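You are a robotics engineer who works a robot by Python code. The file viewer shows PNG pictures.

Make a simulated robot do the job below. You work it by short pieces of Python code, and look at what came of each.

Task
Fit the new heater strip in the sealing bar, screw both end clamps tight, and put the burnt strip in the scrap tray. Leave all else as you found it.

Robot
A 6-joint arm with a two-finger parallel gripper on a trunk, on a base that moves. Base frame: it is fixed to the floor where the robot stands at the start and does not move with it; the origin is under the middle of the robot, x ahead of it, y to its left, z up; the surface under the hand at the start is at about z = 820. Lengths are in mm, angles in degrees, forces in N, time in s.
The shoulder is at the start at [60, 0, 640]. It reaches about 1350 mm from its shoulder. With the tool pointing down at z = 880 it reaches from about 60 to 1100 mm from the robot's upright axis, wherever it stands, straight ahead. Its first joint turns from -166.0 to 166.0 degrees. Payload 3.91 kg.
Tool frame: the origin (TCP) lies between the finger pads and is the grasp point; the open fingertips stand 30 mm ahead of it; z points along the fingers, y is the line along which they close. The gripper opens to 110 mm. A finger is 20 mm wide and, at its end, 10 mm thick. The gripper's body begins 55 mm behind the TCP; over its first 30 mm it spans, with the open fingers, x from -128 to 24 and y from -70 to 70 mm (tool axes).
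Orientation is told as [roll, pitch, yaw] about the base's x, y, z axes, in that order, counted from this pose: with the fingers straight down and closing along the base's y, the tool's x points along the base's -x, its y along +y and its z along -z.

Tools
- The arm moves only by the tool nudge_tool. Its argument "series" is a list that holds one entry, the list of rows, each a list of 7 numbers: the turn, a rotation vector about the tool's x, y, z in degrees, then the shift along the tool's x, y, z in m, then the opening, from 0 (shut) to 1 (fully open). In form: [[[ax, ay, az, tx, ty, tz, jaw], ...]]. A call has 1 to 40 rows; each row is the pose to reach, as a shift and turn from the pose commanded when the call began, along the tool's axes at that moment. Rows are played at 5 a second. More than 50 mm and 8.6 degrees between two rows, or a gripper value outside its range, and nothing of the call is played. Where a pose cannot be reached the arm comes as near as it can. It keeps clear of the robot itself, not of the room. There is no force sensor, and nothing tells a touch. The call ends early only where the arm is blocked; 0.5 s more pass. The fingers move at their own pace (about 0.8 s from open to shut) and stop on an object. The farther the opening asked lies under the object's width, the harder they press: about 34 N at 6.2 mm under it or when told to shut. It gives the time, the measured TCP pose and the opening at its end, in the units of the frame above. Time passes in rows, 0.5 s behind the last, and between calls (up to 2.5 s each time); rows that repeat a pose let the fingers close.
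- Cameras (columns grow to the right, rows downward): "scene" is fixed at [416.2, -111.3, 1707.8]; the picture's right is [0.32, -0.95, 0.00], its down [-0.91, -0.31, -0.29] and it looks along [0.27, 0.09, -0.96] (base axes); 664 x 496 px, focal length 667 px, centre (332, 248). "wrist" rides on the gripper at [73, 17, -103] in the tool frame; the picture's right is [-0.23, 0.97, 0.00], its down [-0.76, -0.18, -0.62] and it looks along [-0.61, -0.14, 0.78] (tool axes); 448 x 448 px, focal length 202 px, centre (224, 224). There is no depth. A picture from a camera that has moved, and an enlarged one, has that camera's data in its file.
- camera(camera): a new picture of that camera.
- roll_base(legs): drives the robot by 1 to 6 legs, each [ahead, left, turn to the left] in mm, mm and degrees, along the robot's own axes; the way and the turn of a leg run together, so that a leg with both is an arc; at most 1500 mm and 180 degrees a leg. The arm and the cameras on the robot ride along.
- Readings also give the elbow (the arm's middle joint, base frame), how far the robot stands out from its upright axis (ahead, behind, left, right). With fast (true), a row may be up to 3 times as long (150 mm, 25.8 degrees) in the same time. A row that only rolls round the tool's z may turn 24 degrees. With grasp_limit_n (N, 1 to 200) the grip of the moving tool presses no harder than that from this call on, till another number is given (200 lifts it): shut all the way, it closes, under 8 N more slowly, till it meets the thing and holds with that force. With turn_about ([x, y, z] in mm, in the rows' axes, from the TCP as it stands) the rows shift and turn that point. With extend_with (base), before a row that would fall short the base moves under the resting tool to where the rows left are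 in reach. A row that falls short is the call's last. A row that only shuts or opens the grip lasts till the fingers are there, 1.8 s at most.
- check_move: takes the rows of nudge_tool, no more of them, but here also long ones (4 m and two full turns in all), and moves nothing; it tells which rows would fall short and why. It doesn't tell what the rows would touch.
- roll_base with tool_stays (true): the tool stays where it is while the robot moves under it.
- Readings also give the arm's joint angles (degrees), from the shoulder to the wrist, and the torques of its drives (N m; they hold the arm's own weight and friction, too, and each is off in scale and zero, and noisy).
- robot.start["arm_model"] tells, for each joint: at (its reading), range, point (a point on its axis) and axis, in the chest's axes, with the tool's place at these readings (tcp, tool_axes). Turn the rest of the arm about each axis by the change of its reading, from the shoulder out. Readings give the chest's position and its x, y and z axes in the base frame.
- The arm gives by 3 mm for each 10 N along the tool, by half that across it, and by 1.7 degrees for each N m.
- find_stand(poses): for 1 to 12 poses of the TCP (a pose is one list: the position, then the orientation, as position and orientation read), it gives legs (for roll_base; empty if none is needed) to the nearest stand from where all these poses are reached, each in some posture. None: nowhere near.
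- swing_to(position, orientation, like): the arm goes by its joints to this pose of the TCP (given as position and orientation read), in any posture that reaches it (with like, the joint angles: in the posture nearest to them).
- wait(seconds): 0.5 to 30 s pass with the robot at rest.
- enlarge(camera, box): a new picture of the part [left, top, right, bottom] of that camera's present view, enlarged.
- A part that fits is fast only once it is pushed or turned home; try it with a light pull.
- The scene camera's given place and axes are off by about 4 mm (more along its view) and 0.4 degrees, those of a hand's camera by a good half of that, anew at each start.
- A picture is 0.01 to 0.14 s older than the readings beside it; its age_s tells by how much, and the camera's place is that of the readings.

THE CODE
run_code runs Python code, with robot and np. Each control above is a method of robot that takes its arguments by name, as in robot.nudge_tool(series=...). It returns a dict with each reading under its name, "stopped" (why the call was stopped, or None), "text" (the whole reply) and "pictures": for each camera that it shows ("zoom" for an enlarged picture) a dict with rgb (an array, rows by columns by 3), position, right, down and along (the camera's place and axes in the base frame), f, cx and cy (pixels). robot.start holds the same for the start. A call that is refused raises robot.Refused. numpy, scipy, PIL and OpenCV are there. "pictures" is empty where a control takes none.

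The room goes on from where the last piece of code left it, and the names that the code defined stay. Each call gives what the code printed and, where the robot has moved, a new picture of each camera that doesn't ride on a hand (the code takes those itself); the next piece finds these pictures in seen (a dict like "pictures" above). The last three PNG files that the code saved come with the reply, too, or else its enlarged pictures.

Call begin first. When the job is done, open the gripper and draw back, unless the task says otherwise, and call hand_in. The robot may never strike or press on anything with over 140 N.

Request:
begin()

```text
The code runs in /workdir/runs/start0.
clock: 0.0
position: [560.8, -197.8, 1031.6]
orientation: [0.0, 0.0, 0.0]
grip_width: 110.2
joint angles: [21.5, -5.9, 0.0, 100.3, 0.0, 85.5, -21.5]
joint torques: [0.74, -18.85, -0.09, -20.27, 0.1, -0.18, 0.24]
elbow: [44.7, 4.5, 1236.2]
robot x, y, heading: [1.0, -0.7, -0.0]
stands out: [690.0, 305.0, 305.0, 305.0]
chest position: [61.4, -0.1, 638.2]
chest axes: [[1.0, 0.0, -0.0024], [0.0, 1.0, 0.0006], [0.0024, -0.0006, 1.0]]
at 0 s; pictures: scene
```

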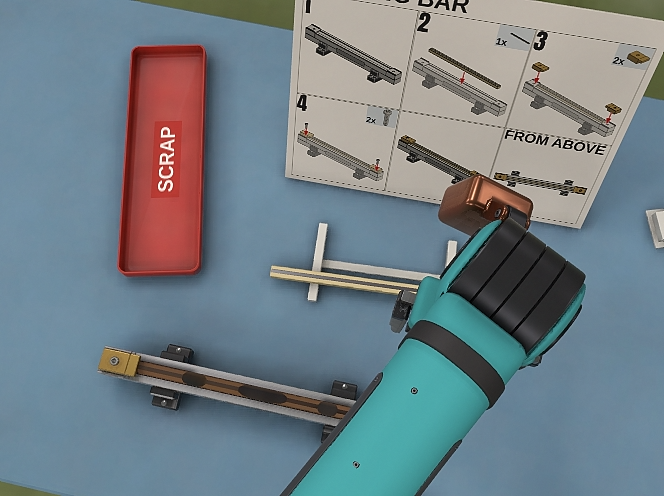

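```python
from PIL import Image
print(robot.start.keys())
print(robot.start['arm_model'])
r=robot.camera(camera='wrist')
print(r['text'])
p=r['pictures']['wrist']
print({k:v for k,v in p.items() if k!='rgb'})
Image.fromarray(p['rgb']).resize((896,896),Image.LANCZOS).save('w.png')
r=robot.enlarge(camera='scene',box=[280,0,664,240])
p=r['pictures']['zoom'];print(p['rgb'].shape, {k:v for k,v in p.items() if k!='rgb'})
Image.fromarray(p['rgb']).save('z1.png')
r=robot.enlarge(camera='scene',box=[80,320,240,440])
Image.fromarray(r['pictures']['zoom']['rgb']).save('z2.png')
```

```text
dict_keys(['stopped', 'text', 'clock', 'position', 'orientation', 'grip_width', 'joint angles', 'joint torques', 'elbow', 'robot x, y, heading', 'stands out', 'chest position', 'chest axes', 'pictures', 'arm_model'])
{'at': [21.54, -5.86, 0.0, 100.26, -0.01, 85.47, -21.54], 'range': [[-164.0, 164.0], [-84.0, 118.0], [0.0, 0.0], [2.0, 147.0], [-164.0, 164.0], [-115.0, 115.0], [-172.0, 172.0]], 'point': [[-1.2, 0.3, -149.3], [-1.6, 0.4, 0.7], [-18.9, 7.1, 177.5], [-16.5, 6.1, 595.1], [149.1, -59.3, 628.2], [494.3, -195.6, 600.5], [494.6, -195.7, 530.5]], 'axis': [[0.0024, -0.0006, -1.0], [0.3672, 0.9302, 0.0004], [0.0, 0.0, 0.0], [0.3672, 0.9302, 0.0004], [0.9276, -0.3661, -0.0742], [0.3671, 0.9302, 0.0002], [0.0045, -0.0016, -1.0]], 'slides': [False, False, False, False, False, False, False], 'tcp': [495.2, -195.9, 395.5], 'tool_axes': [[-1.0, -0.0001, -0.0045], [-0.0001, 1.0, -0.0016], [0.0045, -0.0016, -1.0]]}
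taken
{'position': array([ 487.8, -179.9, 1135.1]), 'right': array([ 0.2274,  0.9738, -0.    ]), 'down': array([ 0.7614, -0.1779,  0.6234]), 'along': array([ 0.6071, -0.1418, -0.7819]), 'f': 201.6, 'cx': 224.0, 'cy': 224.0, 'age_s': 0.024}
(496, 664, 3) {'position': array([ 416.2, -111.3, 1707.8]), 'right': array([ 0.3223, -0.9467,  0.    ]), 'down': array([-0.906 , -0.3084, -0.2897]), 'along': array([ 0.2743,  0.0934, -0.9571]), 'f': 1153.8, 'cx': 89.9, 'cy': 428.8, 'age_s': 0.016}
at 0 s; pictures: w.png, z1.png, z2.png
```

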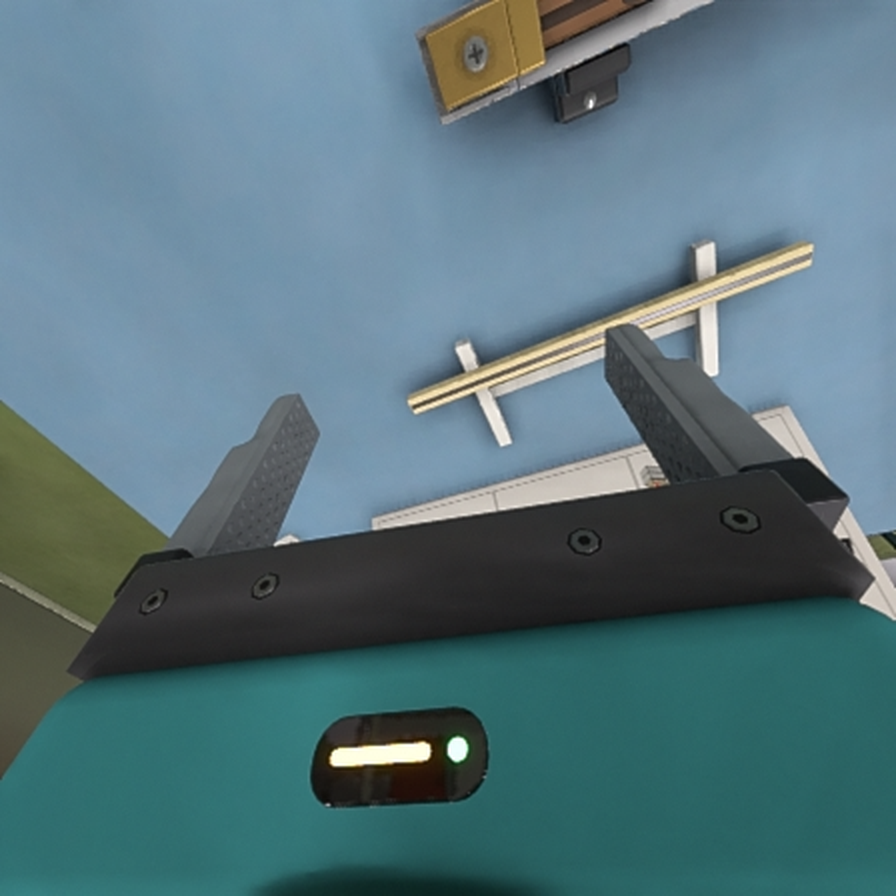

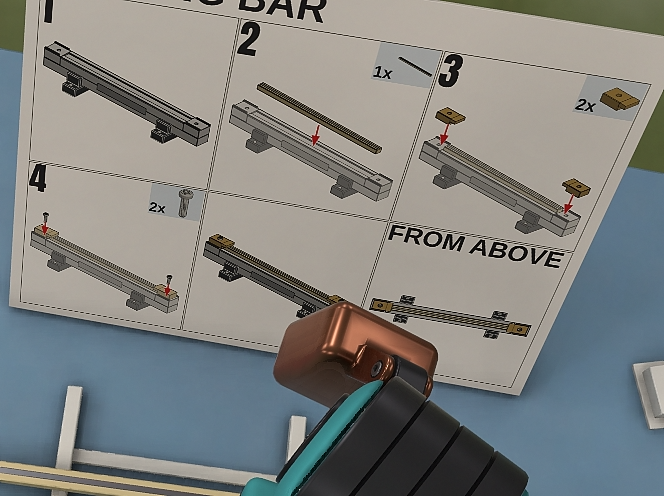

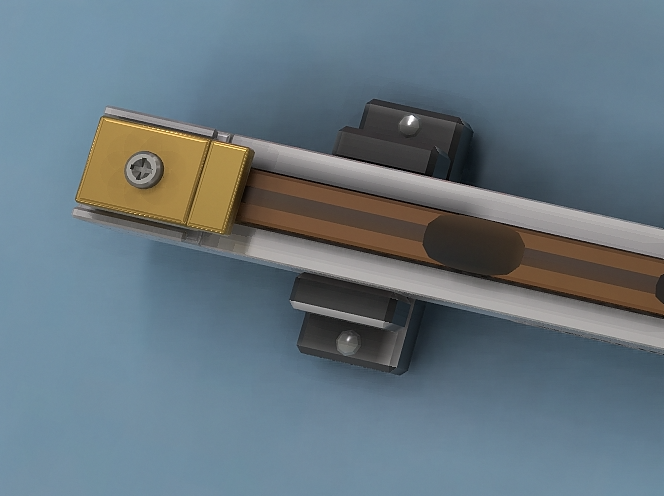

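```python
import time
from scipy.spatial.transform import Rotation as Rot
import cv2
R0=np.diag([-1.,1,-1])
def RofO(o): return Rot.from_euler('xyz',o,degrees=True).as_matrix()@R0
def OofR(R): return Rot.from_matrix(R@R0.T).as_euler('xyz',degrees=True)
S={'p':np.array(robot.start['position'],float),'R':RofO(robot.start['orientation']),'jaw':1.0,'last':robot.start}
def ray(pic,u,v):
    d=np.array(pic['along'])+(u-pic['cx'])/pic['f']*np.array(pic['right'])+(v-pic['cy'])/pic['f']*np.array(pic['down'])
    return np.array(pic['position'],float),d/np.linalg.norm(d)
def onz(pic,u,v,z):
    o,d=ray(pic,u,v); return o+d*(z-o[2])/d[2]
def proj(pic,P):
    q=np.array(P,float)-pic['position']; a=q@pic['along']
    return np.array([pic['cx']+pic['f']*(q@pic['right'])/a, pic['cy']+pic['f']*(q@pic['down'])/a])
def tri(obs):
    A=np.zeros((3,3));b=np.zeros(3)
    for pic,u,v in obs:
        o,d=ray(pic,u,v);M=np.eye(3)-np.outer(d,d);A+=M;b+=M@o
    P=np.linalg.solve(A,b)
    return P,[np.round(proj(pic,P)-[u,v],1) for pic,u,v in obs]
PICS={}
def zoom(cam,box,name):
    r=robot.enlarge(camera=cam,box=[int(b) for b in box]);p=r['pictures']['zoom'];PICS[name]=p
    Image.fromarray(p['rgb']).save(name+'.png');return p
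def cam(c,name,scale=1):
    r=robot.camera(camera=c);p=r['pictures'][c]
    if scale!=1:
        p=dict(p);h,w=p['rgb'].shape[:2]
        p['rgb']=np.array(Image.fromarray(p['rgb']).resize((w*scale,h*scale),Image.LANCZOS))
        p['f']*=scale;p['cx']*=scale;p['cy']*=scale
    PICS[name]=p;Image.fromarray(p['rgb']).save(name+'.png');return p
np.set_printoptions(precision=2,suppress=True,linewidth=150)
zoom('scene',[400,0,560,120],'a')
zoom('scene',[540,160,664,290],'b')
zoom('scene',[280,80,500,200],'c')
sc=robot.start['pictures']['scene']
for uv in [(115,360),(655,228),(272,272),(160,160),(287,178),(582,229)]:
    print(uv,onz(sc,*uv,820),onz(sc,*uv,860))
```

```text
(115, 360) [431.55 197.25 820.  ] [430.86 183.35 860.  ]
(655, 228) [ 844.45 -444.23  820.  ] [ 825.15 -429.23  860.  ]
(272, 272) [611.4   42.34 820.  ] [602.6   35.42 860.  ]
(160, 160) [716.4  254.04 820.  ] [702.87 237.58 860.  ]
(287, 178) [749.22  70.35 820.  ] [734.22  62.16 860.  ]
(582, 229) [ 809.99 -347.6   820.  ] [ 792.25 -336.95  860.  ]
at 0 s; pictures: a.png, b.png, c.png
```

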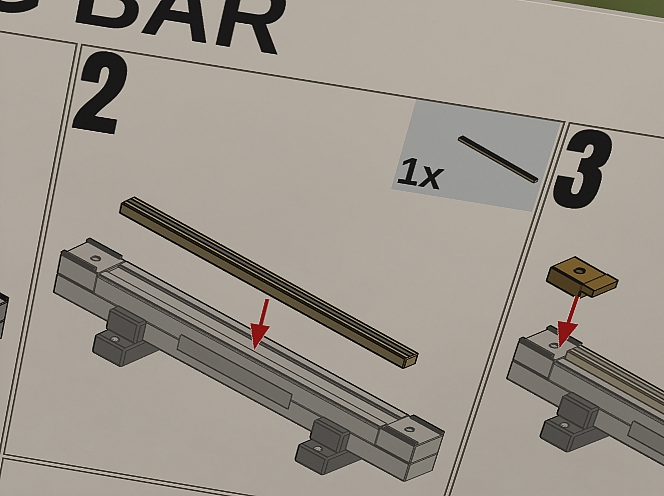

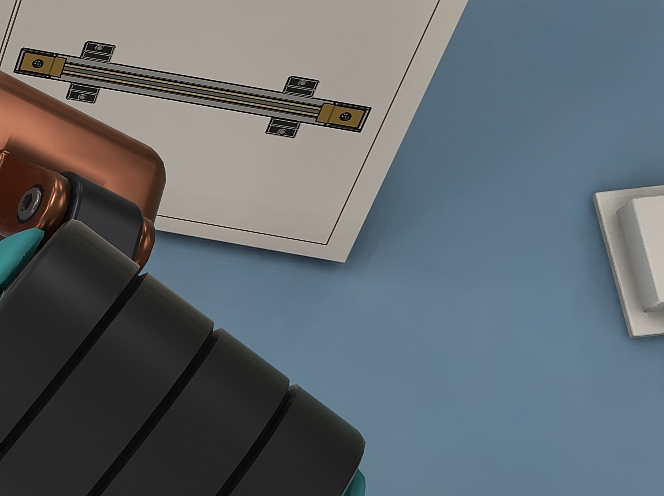

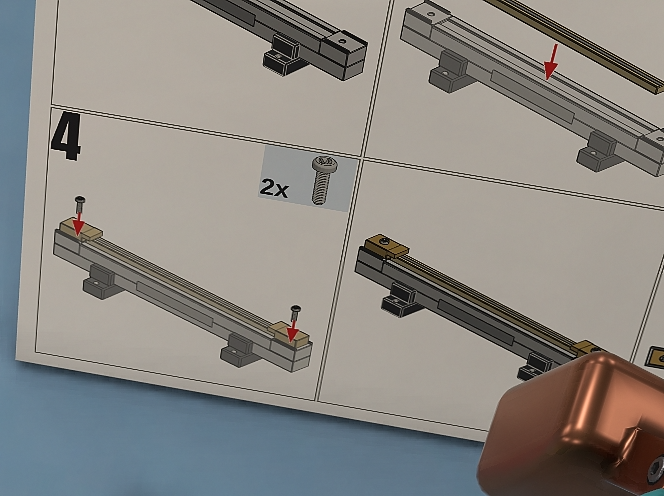

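```python
def rows_to(targets,step=40,astep=7.5):
    p0,Rc=S['p'].copy(),S['R'].copy()
    rows=[];p,R,j=p0.copy(),Rc.copy(),S['jaw']
    for (pt,Rt,jt) in targets:
        pt=p.copy() if pt is None else np.array(pt,float); Rt=R.copy() if Rt is None else Rt; jt=j if jt is None else jt
        rv=Rot.from_matrix(R.T@Rt).as_rotvec()
        n=int(max(1,np.ceil(np.linalg.norm(pt-p)/step-1e-9),np.ceil(np.degrees(np.linalg.norm(rv))/astep-1e-9)))
        for i in range(1,n+1):
            pi=p+(pt-p)*i/n;Ri=R@Rot.from_rotvec(rv*i/n).as_matrix()
            rows.append((pi,Ri,jt))
        p,R,j=pt,Rt,jt
    return rows
def play(rows,quiet=False,**kw):
    r=None
    for k in range(0,len(rows),40):
        ch=rows[k:k+40];p0,Rc=S['p'],S['R']
        ser=[[*map(float,Rot.from_matrix(Rc.T@Ri).as_rotvec(degrees=True)),*map(float,Rc.T@(pi-p0)/1000),float(j)] for pi,Ri,j in ch]
        r=robot.nudge_tool(series=[ser],**kw)
        S['p'],S['R'],S['jaw']=ch[-1][0].copy(),ch[-1][1].copy(),ch[-1][2];S['last']=r
        if r['stopped']:
            print('STOPPED',r['stopped'],r['text']);S['p']=np.array(r['position'],float);S['R']=RofO(r['orientation']);break
    if not quiet: rep()
    return r
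def rep():
    r=S['last']
    print('t',r['clock'],'pos',r['position'],'ori',r['orientation'],'w',r['grip_width'],'err',np.array(r['position'])-S['p'],'aerr',Rot.from_matrix(RofO(r['orientation'])@S['R'].T).as_rotvec(degrees=True),'q',r['joint angles'])
def go(p=None,o=None,jaw=None,step=40,astep=7.5,R=None,quiet=False,**kw):
    if o is not None: R=RofO(o)
    return play(rows_to([(p,R,jaw)],step,astep),quiet=quiet,**kw)
r=go([560,-450,1120],[0,0,0])
print(r['text'])
cam('wrist','w',2)
```

```text
t 2.8 pos [556.3, -445.8, 1121.2] ori [0.0, 0.1, 0.0] w 110.2 err [-3.7  4.2  1.2] aerr [0.  0.1 0. ] q [41.9, 7.7, 0.0, 75.8, 0.0, 96.3, -41.9]
clock: 2.8
position: [556.3, -445.8, 1121.2]
orientation: [0.0, 0.1, 0.0]
grip_width: 110.2
joint angles: [41.9, 7.7, 0.0, 75.8, 0.0, 96.3, -41.9]
joint torques: [0.44, -33.22, 0.26, -19.76, -0.01, -0.07, 0.33]
elbow: [153.7, -83.1, 1222.5]
joints allow a turn about the tool's z of: [210.0, -130.0]
robot x, y, heading: [1.0, -0.7, -0.0]
stands out: [687.0, 305.0, 305.0, 516.0]
chest position: [62.2, -0.6, 638.7]
chest axes: [[1.0, 0.0, -0.0029], [0.0001, 1.0, 0.0018], [0.0029, -0.0018, 1.0]]
at 3 s; pictures: scene, w.png
```

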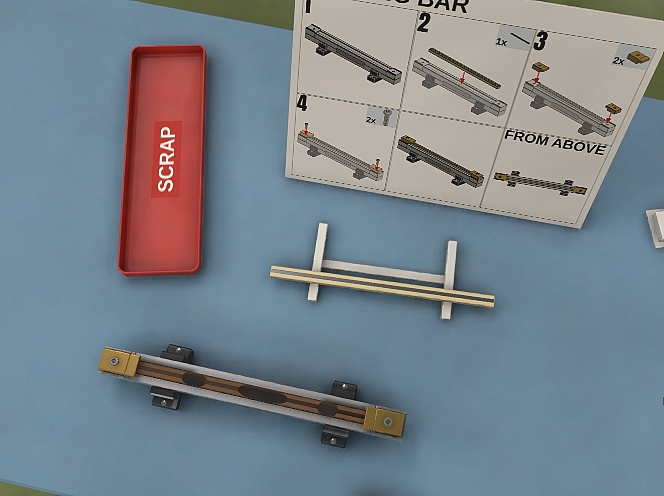

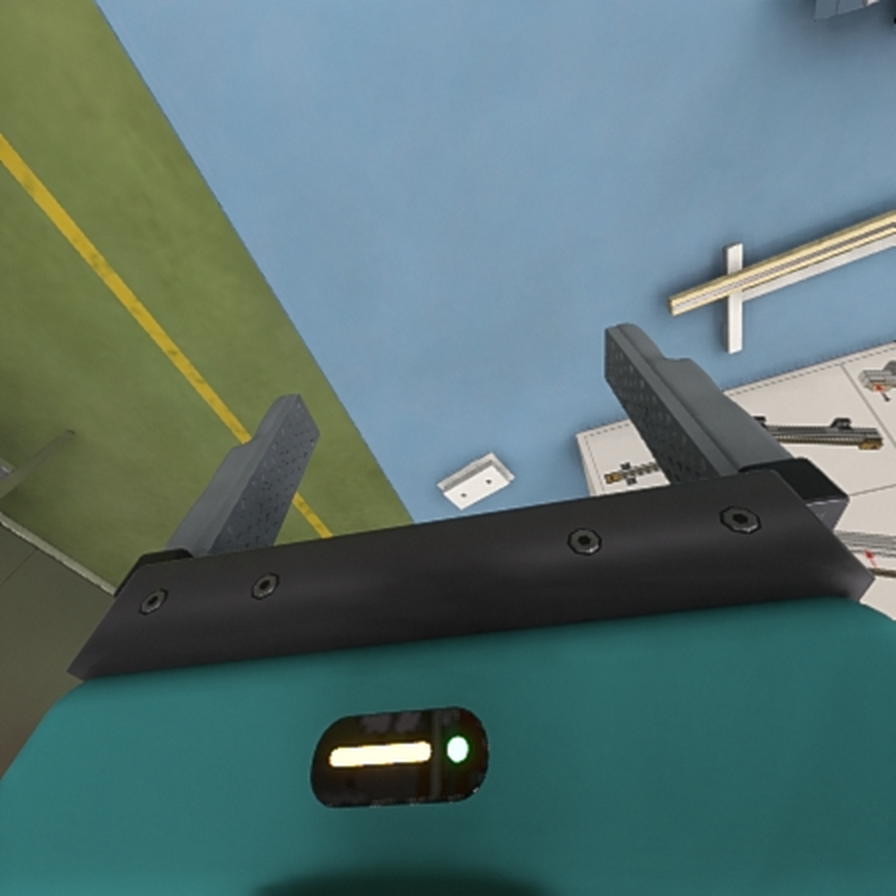

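```python
r=robot.wait(seconds=0.5);S['last']=r;rep()
zoom('scene',[240,200,520,340],'a')
go([400,-330,1120],[0,0,0])
cam('wrist','w',2)
```

```text
t 3.3 pos [556.4, -445.7, 1121.1] ori [0.0, 0.1, 0.0] w 110.2 err [-3.6  4.3  1.1] aerr [0.  0.1 0. ] q [41.9, 7.7, 0.0, 75.9, 0.0, 96.3, -41.9]
t 4.9 pos [399.1, -329.2, 1120.4] ori [0.0, 0.0, 0.0] w 110.2 err [-0.9  0.8  0.4] aerr [0. 0. 0.] q [44.1, -11.3, 0.0, 96.1, 0.0, 95.2, -44.1]
at 5 s; pictures: scene, a.png, w.png
```

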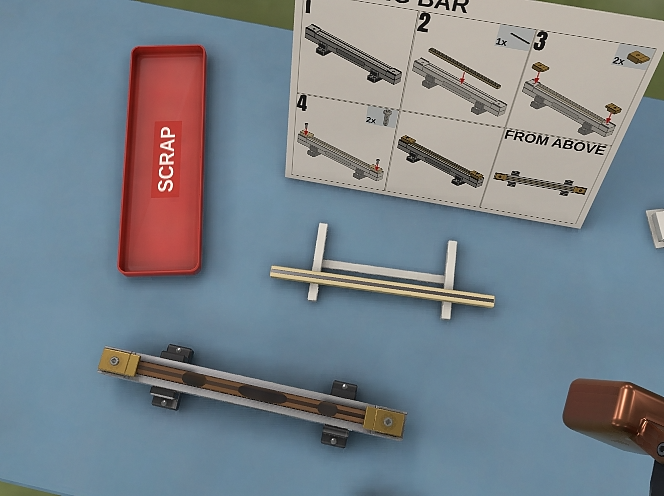

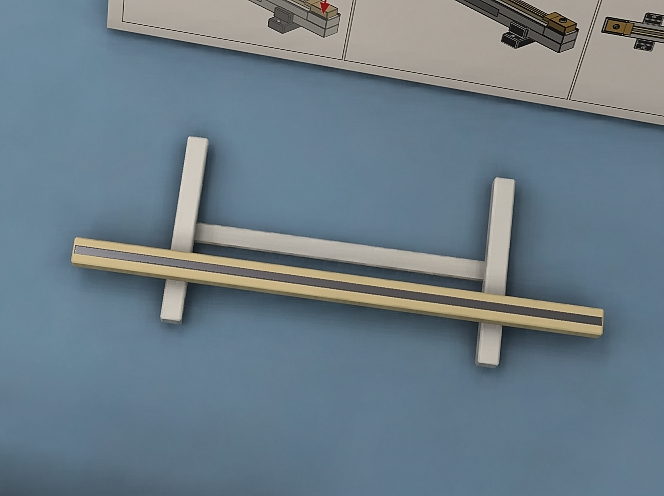

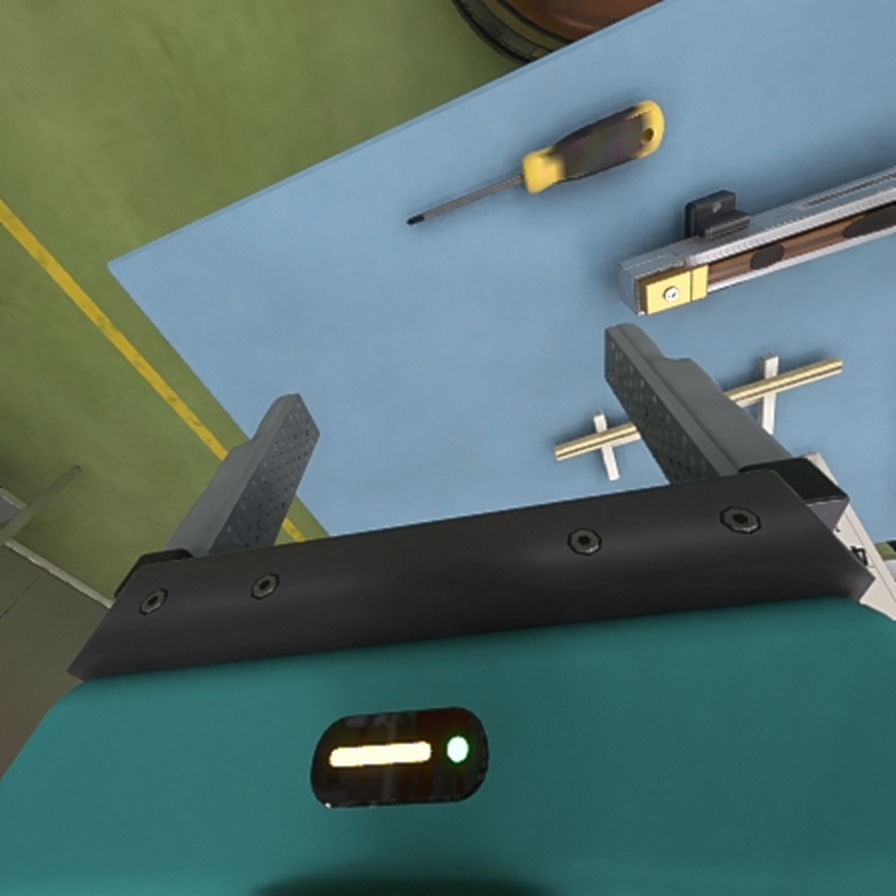

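```python
zoom('wrist',[190,20,350,180],'sd1')
zoom('wrist',[295,95,375,175],'cr1')
w=PICS['w']
for uv in [(408,222),(525,178),(663,122),(108,265),(670,0),(330,540)]:
    print(uv,onz(w,*uv,820),onz(w,*uv,836))
zoom('scene',[310,370,420,452],'cr_s')
```

```text
(408, 222) [ 383.13 -360.39  820.  ] [ 380.91 -358.43  836.  ]
(525, 178) [ 374.2  -256.02  820.  ] [ 372.34 -258.2   836.  ]
(663, 122) [ 362.27 -147.41  820.  ] [ 360.88 -153.9   836.  ]
(108, 265) [ 353.28 -645.1   820.  ] [ 352.25 -631.84  836.  ]
(670, 0) [ 295.79 -148.95  820.  ] [ 297.04 -155.38  836.  ]
(330, 540) [ 776.71 -605.3   820.  ] [ 758.89 -593.63  836.  ]
at 5 s; pictures: sd1.png, cr1.png, cr_s.png
```

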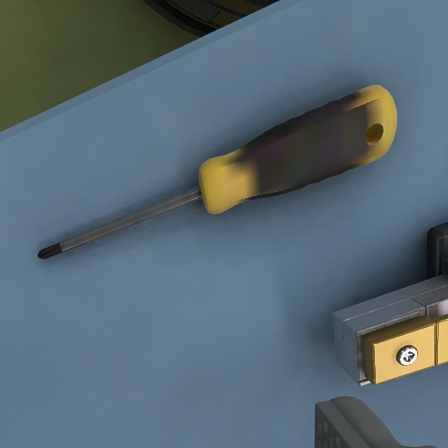

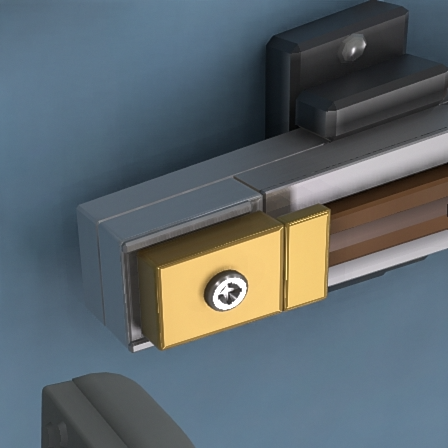

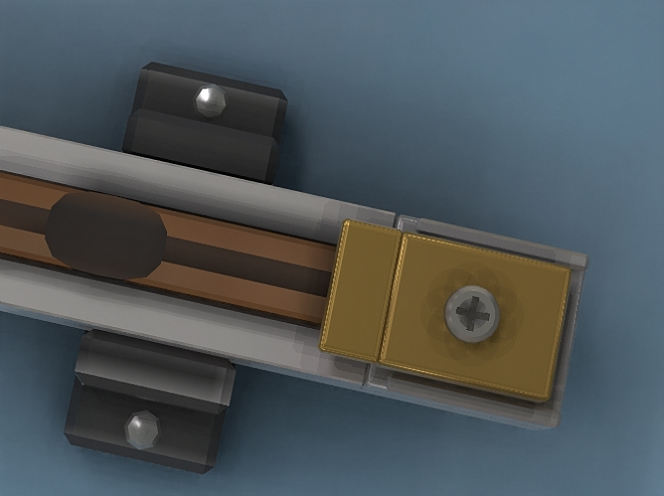

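```python
print(tri([(PICS['cr_s'],472,314),(PICS['cr1'],228,291)]))
print(tri([(PICS['cr_s'],211,101),(PICS['cr_s'],211,101)][:1]+[(PICS['cr_s'],211,101)][:0]+[(PICS['cr1'],353,47)]))
print(tri([(PICS['cr_s'],143,429),(PICS['cr1'],353,47)]))
go([440,-170,990],[0,0,0])
p=cam('wrist','w',2)
```

```text
(array([ 467.18, -163.44,  900.06]), [array([-0.4, -0.1]), array([-0.1,  0.2])])
(array([469.45, -91.87, 794.3 ]), [array([-83.8, 114.5]), array([-40.7, 103.8])])
(array([ 426.82, -109.69,  843.34]), [array([-1. ,  0.6]), array([-0.4,  0.9])])
t 7.2 pos [437.7, -166.9, 993.4] ori [0.0, 0.1, 0.0] w 110.2 err [-2.3  3.1  3.4] aerr [0.  0.1 0. ] q [23.8, -17.8, 0.0, 114.6, 0.0, 83.1, -23.8]
at 7 s; pictures: scene, w.png
```

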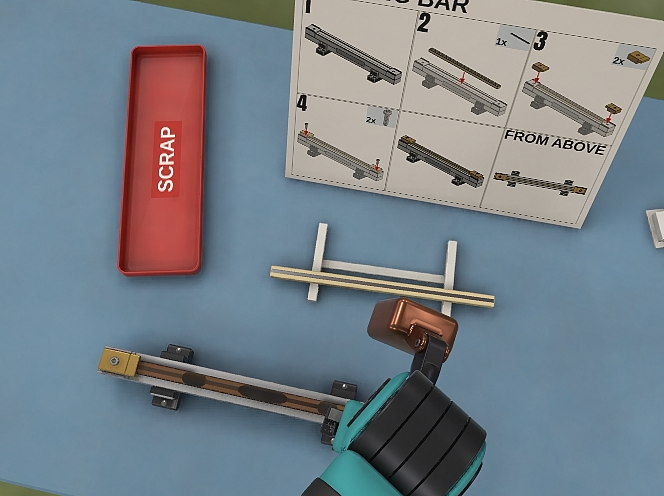

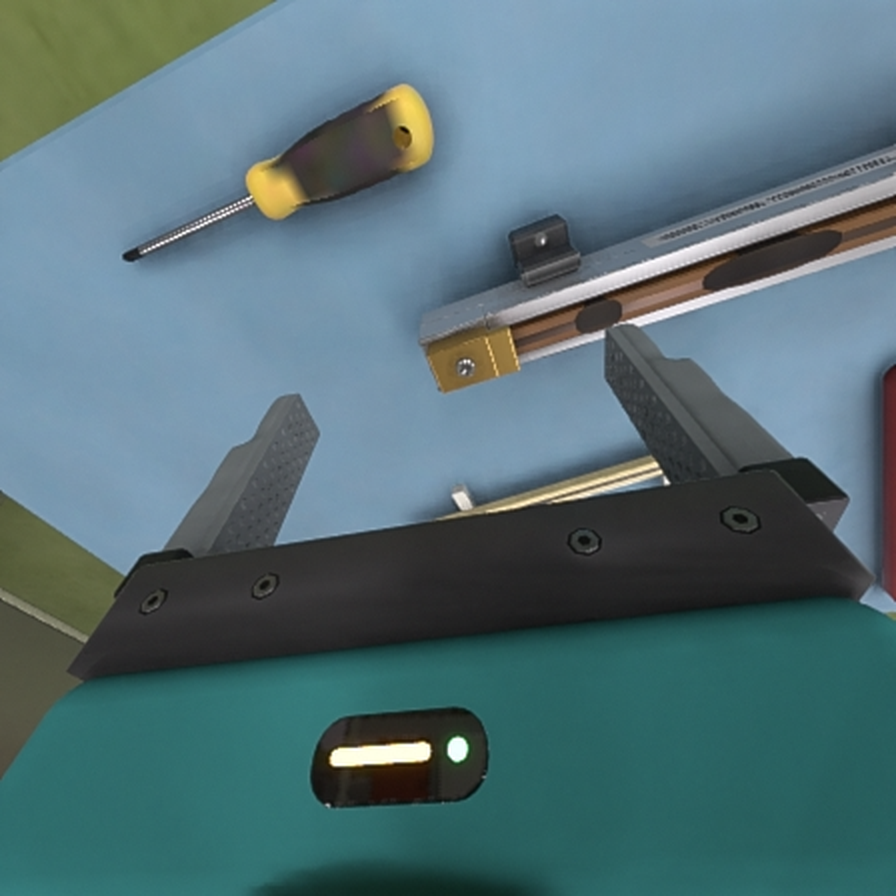

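```python
def zat(camname,P,half,name):
    base=robot.camera(camera=camname)['pictures'][camname]
    u,v=proj(base,P);H,W=base['rgb'].shape[:2]
    hx=half*(W/H)
    u=np.clip(u,hx,W-hx);v=np.clip(v,half,H-half)
    p=zoom(camname,[round(u-hx),round(v-half),round(u+hx),round(v+half)],name)
    p['tp']=np.array(S['last']['position'],float);p['tR']=RofO(S['last']['orientation'])
    return p
def big(name,s=2):
    Image.fromarray(PICS[name]['rgb']).resize((PICS[name]['rgb'].shape[1]*s,PICS[name]['rgb'].shape[0]*s),Image.BICUBIC).save(name+'.png')
zat('wrist',[467,-155,890],38,'c1');big('c1')
zat('wrist',[365,-205,840],60,'sd2');big('sd2')
zat('wrist',[440,0,870],50,'lab');big('lab')
```

```text
at 7 s; pictures: c1.png, sd2.png, lab.png
```

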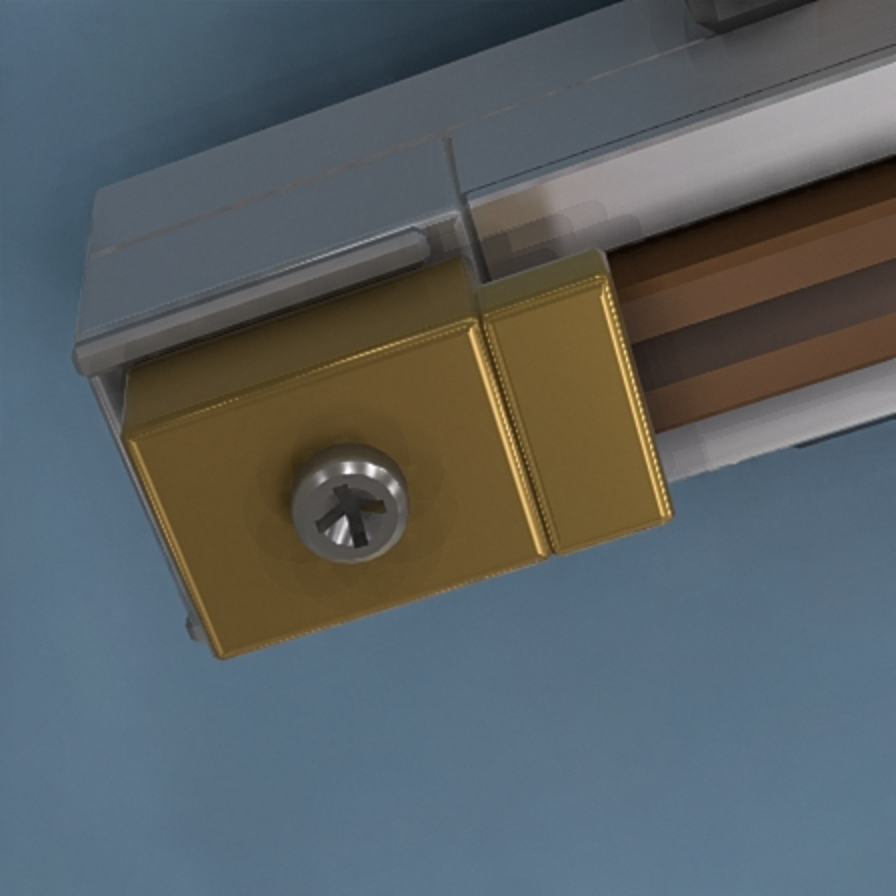

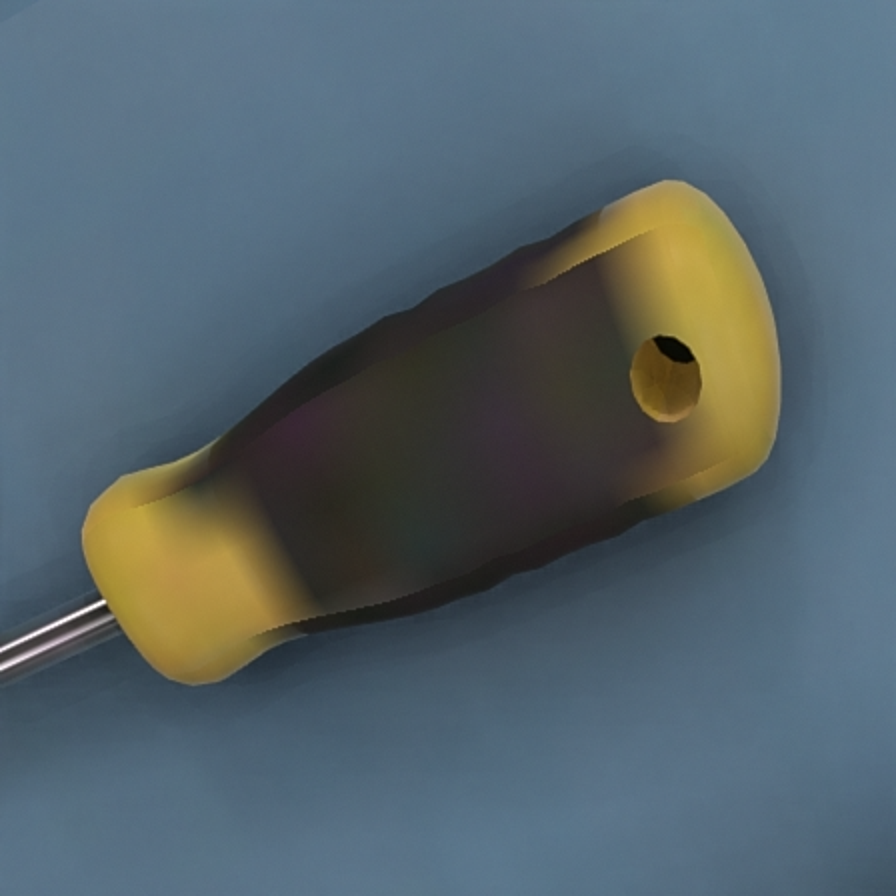

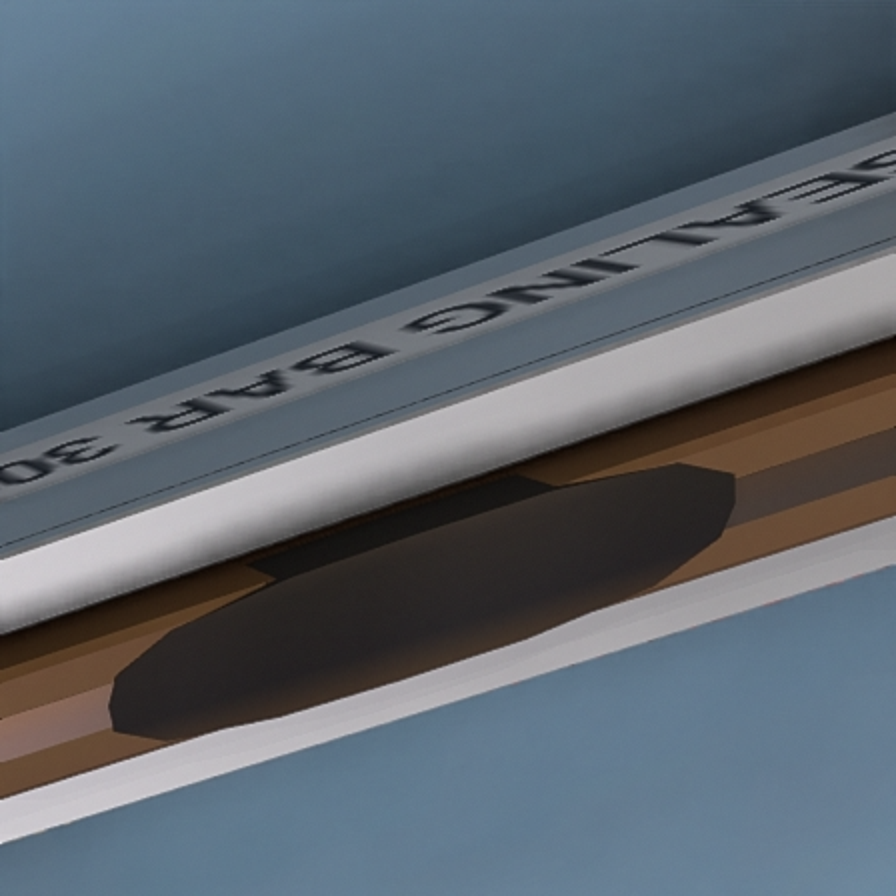

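```python
PR=np.array([467,-163,897.])
def look_from(P,o,off,name,half=38):
    # off: where P lies in the tool frame
    R=RofO(o);go(P-R@np.array(off,float),R=R)
    S['last']=robot.wait(seconds=0.5)
    zat('wrist',P,half,name);big(name)
look_from(PR,[0,0,90],[15,5,80],'c2')
look_from(PR,[0,0,0],[15,5,80],'c3')
look_from(PR,[0,0,-80],[15,5,80],'c4')
```

```text
t 10.2 pos [470.2, -146.8, 978.9] ori [0.1, 0.2, 89.9] w 110.2 err [-1.8  1.2  1.9] aerr [-0.2  0.1 -0.1] q [19.7, -15.5, 0.0, 114.3, -0.1, 81.1, -109.6]
t 13.7 pos [480.7, -167.2, 977.0] ori [0.2, -0.1, 0.0] w 110.2 err [-1.3  0.8  0. ] aerr [ 0.2 -0.1  0. ] q [21.8, -13.9, 0.0, 113.2, 0.1, 80.6, -21.8]
t 17.0 pos [462.5, -175.7, 978.7] ori [0.1, -0.1, -80.1] w 110.2 err [-2.18  2.94  1.7 ] aerr [-0.08 -0.12 -0.1 ] q [23.7, -15.1, 0.0, 114.1, 0.0, 80.8, 56.3]
at 17 s; pictures: scene, c2.png, c3.png, c4.png
```

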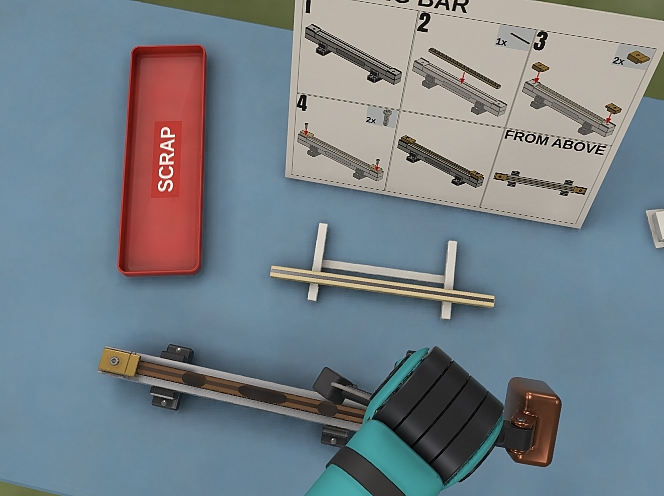

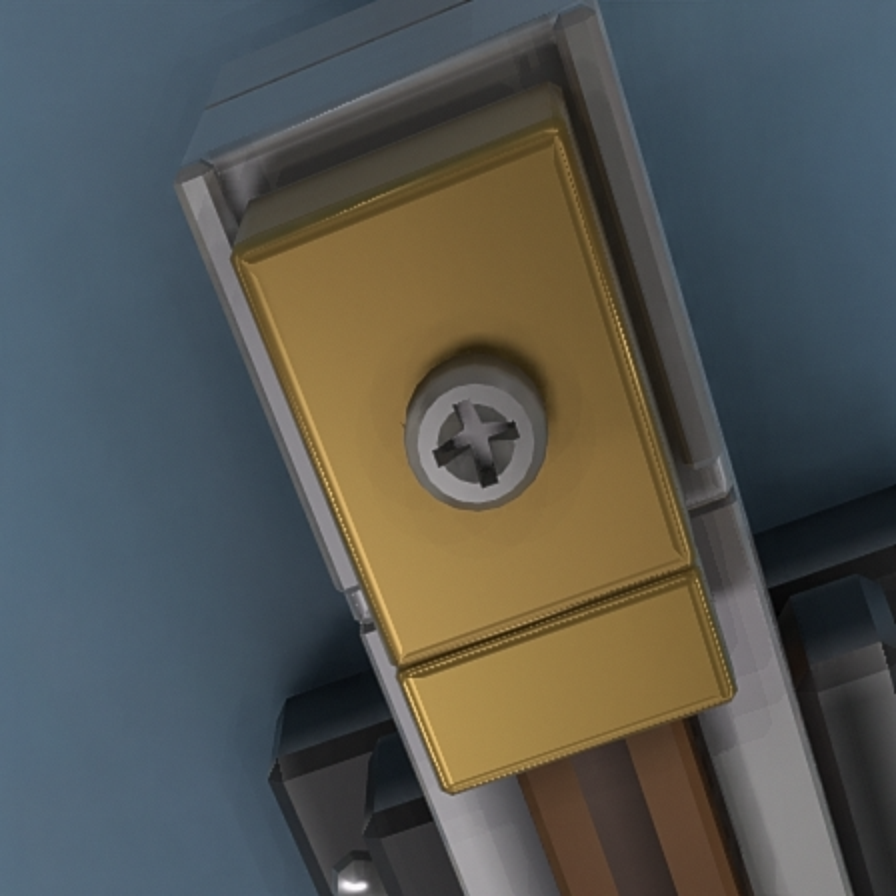

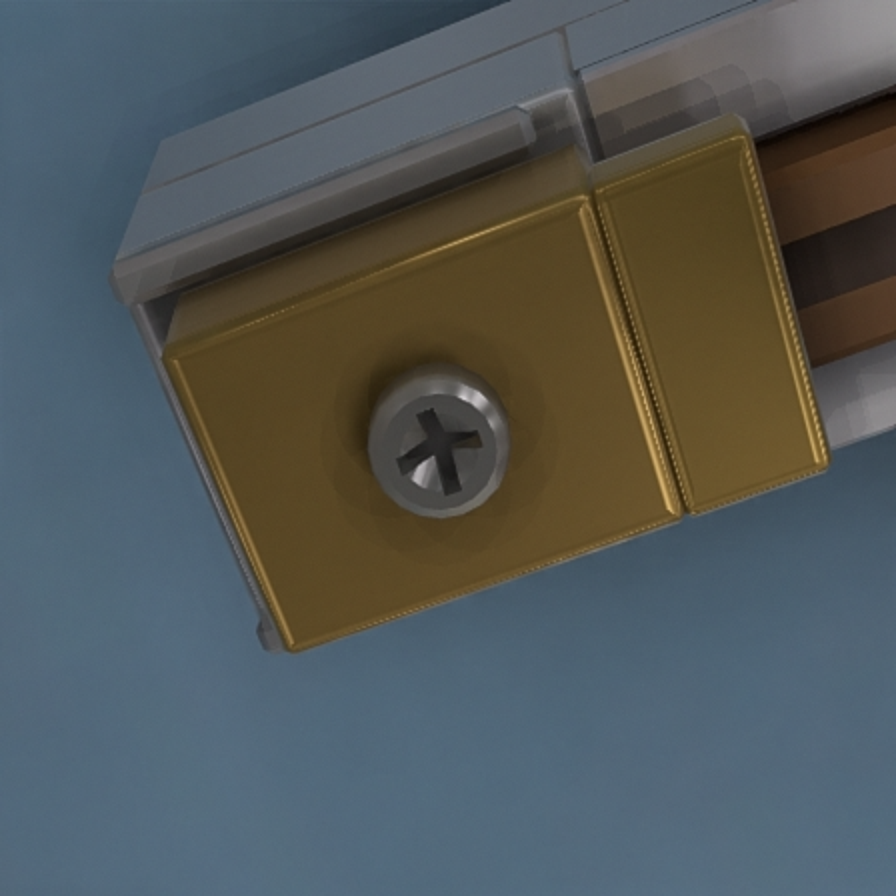

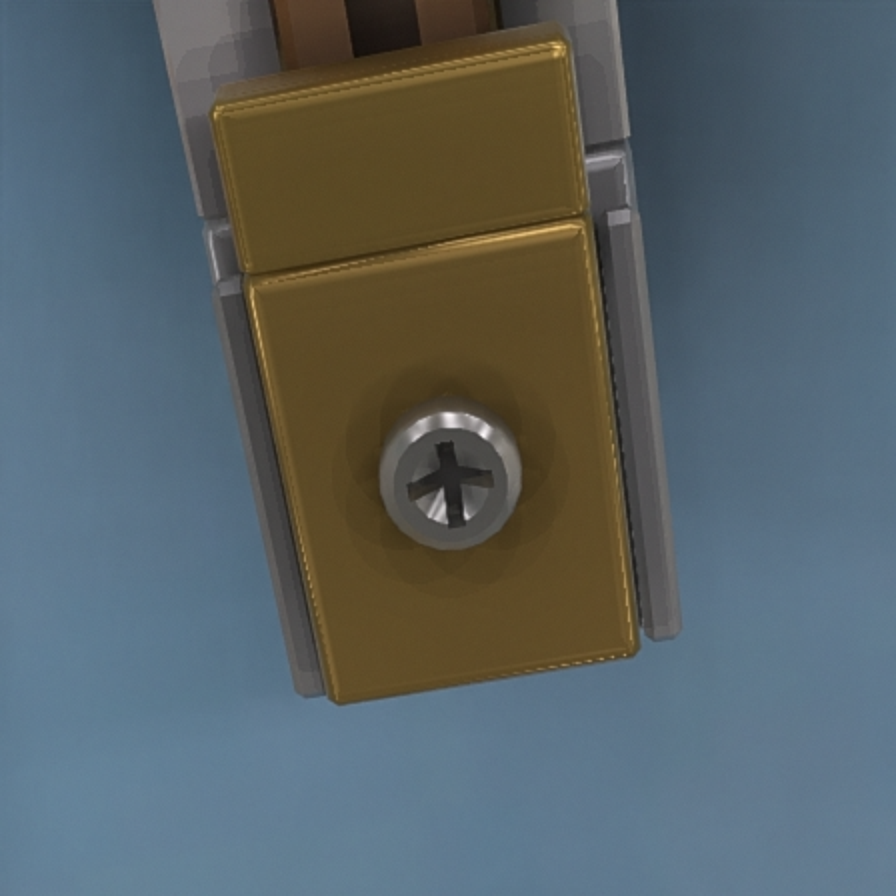

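```python
def check(targets):
    rows=rows_to(targets,step=150,astep=25);p0,Rc=S['p'],S['R']
    ser=[[*map(float,Rot.from_matrix(Rc.T@Ri).as_rotvec(degrees=True)),*map(float,Rc.T@(pi-p0)/1000),float(j)] for pi,Ri,j in rows]
    r=robot.check_move(series=[ser]);print(r['text']);return r
go(S['p']+[0,0,30],[0,0,0])
R=RofO([0,-50,0]);check([(PR-R@np.array([15,5,80.]),R,None)])
R=RofO([0,-50,70]);check([(PR-R@np.array([15,5,80.]),R,None)])
```

```text
t 20.6 pos [463.5, -176.2, 1008.7] ori [-0.2, 0.0, 0.2] w 110.2 err [-1.18  2.44  1.7 ] aerr [-0.2 -0.   0.2] q [23.7, -15.2, 0.0, 111.0, -0.2, 84.1, -23.9]
every row is in reach
every row is in reach
at 21 s; pictures: scene
```

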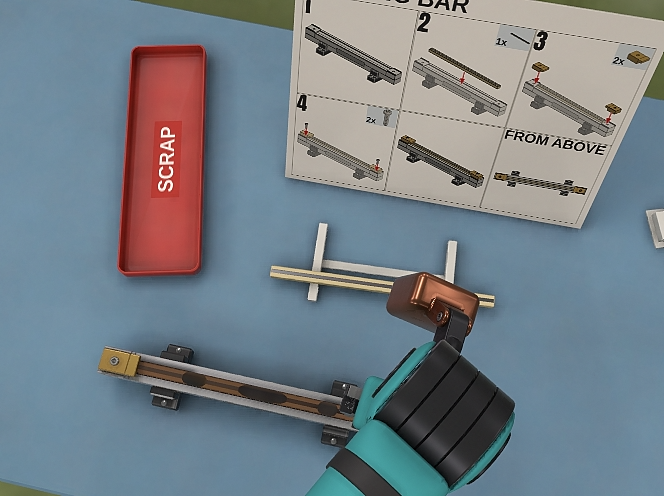

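```python
look_from(PR,[0,-50,0],[15,5,90],'c5')
cam('wrist','w',2)
look_from(PR,[0,-50,70],[15,5,90],'c6')
```

```text
t 22.6 pos [406.7, -166.5, 967.8] ori [0.0, -50.2, -0.1] w 110.2 err [-1.    1.5   1.46] aerr [-0.  -0.2 -0.1] q [41.2, -34.1, 0.0, 134.9, 44.2, 46.4, -63.0]
t 25.7 pos [449.2, -218.3, 967.4] ori [0.0, -49.9, 70.1] w 110.2 err [-2.22  2.14  1.06] aerr [-0.09  0.03  0.1 ] q [47.6, -8.1, 0.0, 117.0, 43.2, 97.2, -122.4]
at 26 s; pictures: scene, c5.png, w.png, c6.png
```

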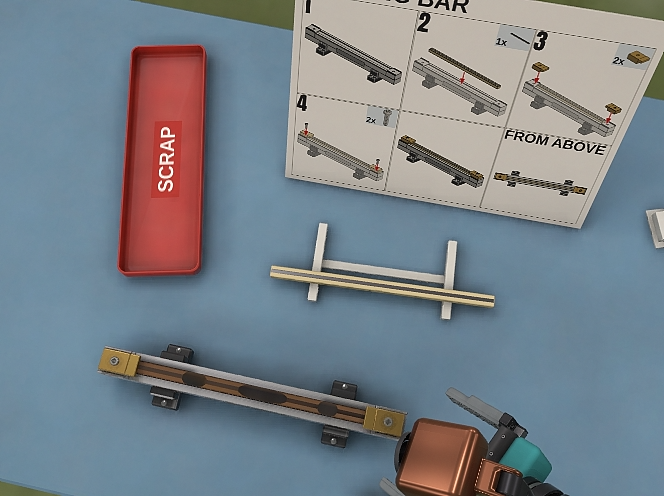

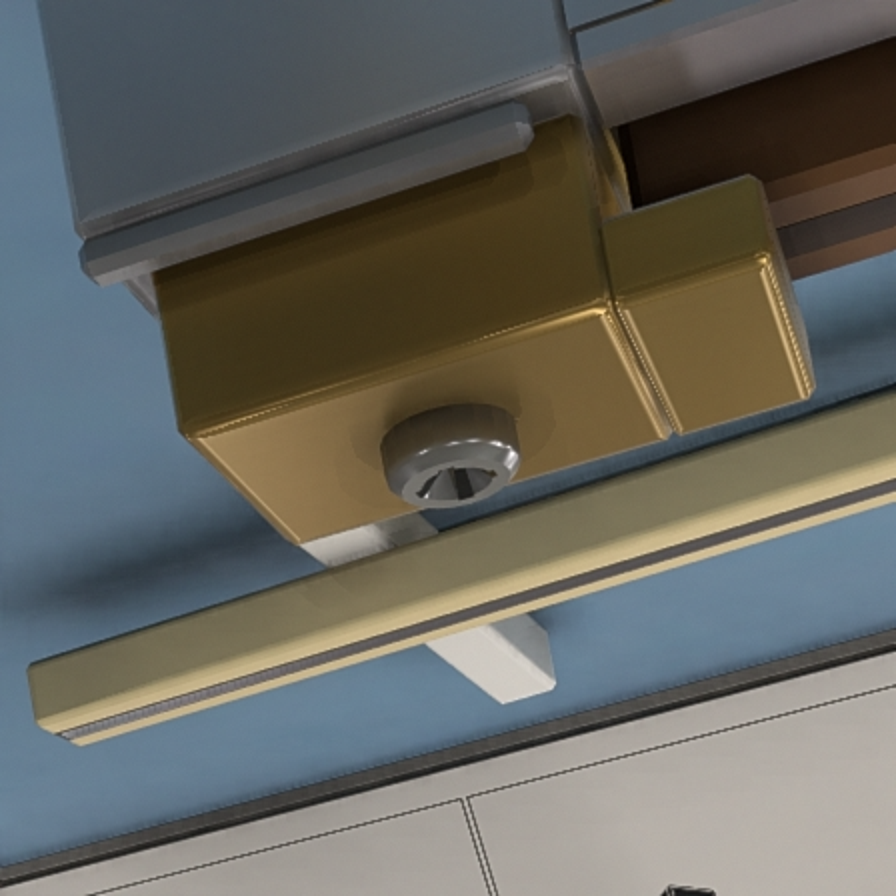

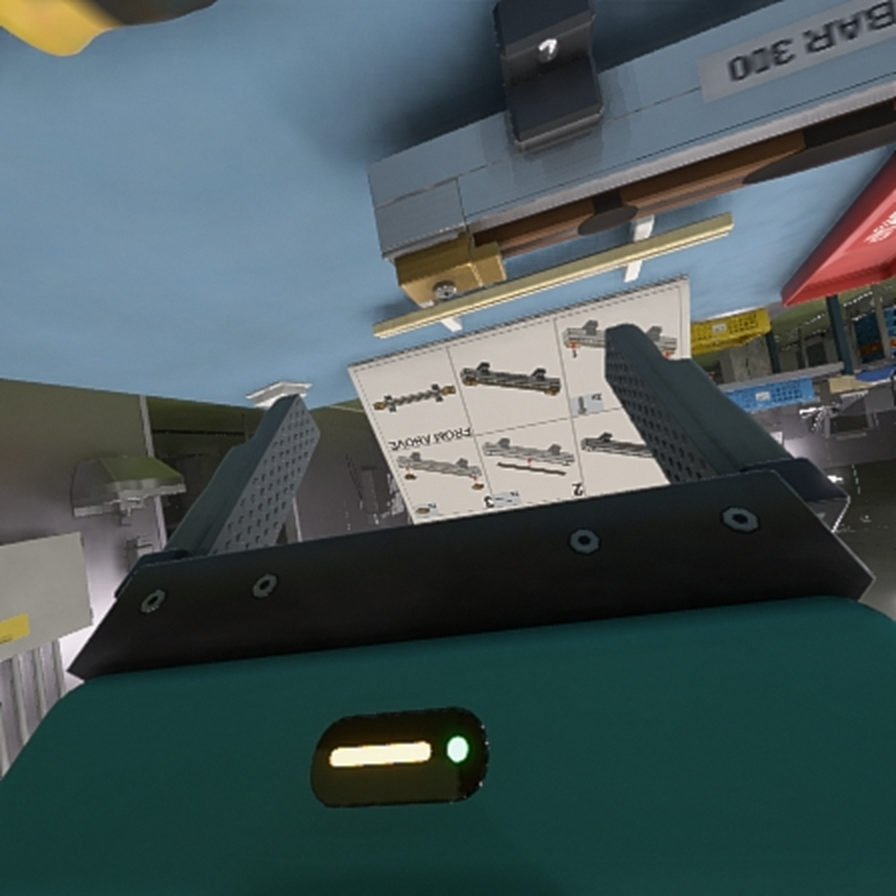

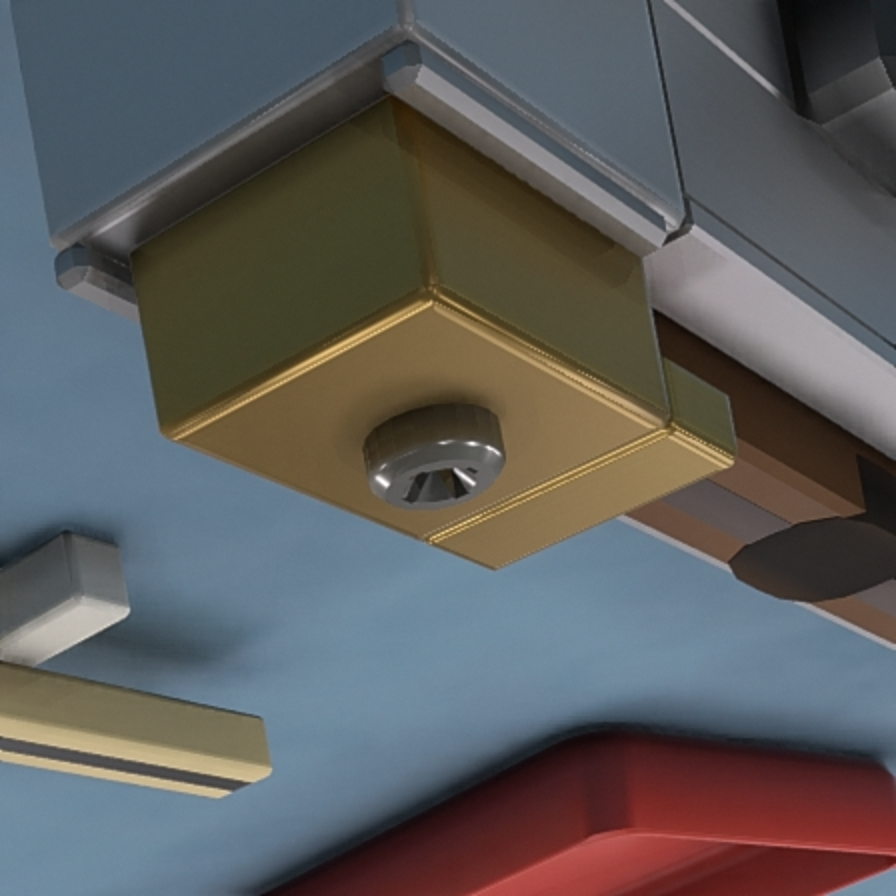

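```python
from scipy.optimize import least_squares
OBS={'c1':dict(S=(350,516),A=(127,438),B=(218,658),C=(607,277),D=(673,520)),
'c2':dict(S=(476,445),A=(562,130),B=(236,258),C=(735,697),D=(447,793)),
'c3':dict(S=(440,451),A=(166,357),B=(289,651),C=(749,137),D=(829,467)),
'c4':dict(S=(450,483),A=(335,703),B=(638,655),C=(214,106),D=(567,42)),
'c5':dict(S=(456,483),A=(186,436),B=(300,544),C=(770,252),D=(814,397)),
'c6':dict(S=(438,486),A=(432,298),B=(170,440),C=(735,462),D=(497,569))}
for n in OBS:
    p=PICS[n];Rt=p['tR']
    print(n,Rt.T@(p['position']-p['tp']),np.round(Rt.T@p['along'],4),np.round(Rt.T@p['right'],4),p['f'],p['cx'],p['cy'])
def corr(p,x):
    # x: camera offset (tool axes), rotation (deg, tool axes)
    Rt=p['tR'];q=dict(p);dR=Rt@Rot.from_rotvec(x[3:6],degrees=True).as_matrix()@Rt.T
    q['position']=p['position']+Rt@x[:3]
    for k in('along','right','down'):q[k]=dR@p[k]
    return q
names=list('SABCD')
def res(x):
    out=[]
    for n,o in OBS.items():
        q=corr(PICS[n],x[:6])
        for i,k in enumerate(names):
            P=x[6+3*i:9+3*i];d=(P-q['position'])@q['along']
            out+=list((proj(q,P)-np.array(o[k])/2)*d/q['f']/0.3)
    out+=list(x[:3]/2)+list(x[3:6]/0.25)
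    return np.array(out)
x0=np.r_[np.zeros(6),np.tile(PR,5)]
s=least_squares(res,x0);print(s.x[:6]);print(s.x[6:].reshape(-1,3));print((res(s.x)[:-6]*.3).reshape(6,-1))
print(np.sqrt(np.diag(np.linalg.inv(s.jac.T@s.jac)))[:9])
WC=s.x[:6].copy()
for i,(k,uv) in enumerate(dict(S=(472,314),A=(549,401),B=(571,267),C=(321,349),D=(343,221)).items()):
    P=s.x[6+3*i:9+3*i];print(k,onz(PICS['cr_s'],*uv,P[2])-P)
```

```text
c1 [  71.78   16.8  -102.37] [-0.61 -0.14  0.78] [-0.23  0.97  0.  ] 1188.5 123.8 489.3
c2 [  72.29   17.55 -101.52] [-0.61 -0.14  0.78] [-0.23  0.97 -0.  ] 1188.5 235.8 677.9
c3 [  74.6    17.58 -104.77] [-0.61 -0.14  0.78] [-0.23  0.97  0.  ] 1188.5 218.1 654.3
c4 [  71.32   17.79 -103.12] [-0.61 -0.14  0.78] [-0.23  0.97 -0.  ] 1188.5 206.3 666.1
c5 [  73.3    17.38 -101.41] [-0.61 -0.14  0.78] [-0.23  0.97  0.  ] 1188.5 235.8 695.6
c6 [  72.77   15.35 -102.84] [-0.61 -0.14  0.78] [-0.23  0.97  0.  ] 1188.5 218.1 701.5
[-0.51 -2.7   2.   -0.39  0.11 -0.7 ]
[[ 466.42 -164.15  899.69]
 [ 456.38 -182.72  895.89]
 [ 480.68 -179.55  895.86]
 [ 450.75 -138.51  895.35]
 [ 475.21 -135.49  895.55]]
[[ 0.35 -0.07  0.12 -0.05  0.43  0.16  0.24 -0.38  0.2  -0.23]
 [-0.74 -0.28 -0.93 -0.37 -0.82 -0.29 -0.84  0.11 -0.8   0.21]
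 [ 0.    0.94  0.24  0.9   0.22  0.86 -0.4   0.85 -0.27  0.7 ]
 [-0.1  -0.29 -0.26 -0.42 -0.56 -0.58 -0.1  -0.4  -0.37 -0.4 ]
 [-0.41  0.41 -0.43  0.44 -0.82  0.54 -0.34  0.5  -0.52  0.34]
 [ 1.55 -0.72  1.59 -0.59  1.26 -0.74  1.42 -0.61  1.04 -0.54]]
[0.56 0.63 1.02 0.19 0.2  0.15 0.15 0.14 0.27]
S [0.86 0.63 0.  ]
A [ 0.35 -0.08  0.  ]
B [1.6 0.1 0. ]
C [1.02 0.59 0.  ]
D [1.05 1.01 0.  ]
at 26 s; pictures: none, as the robot has not moved
```

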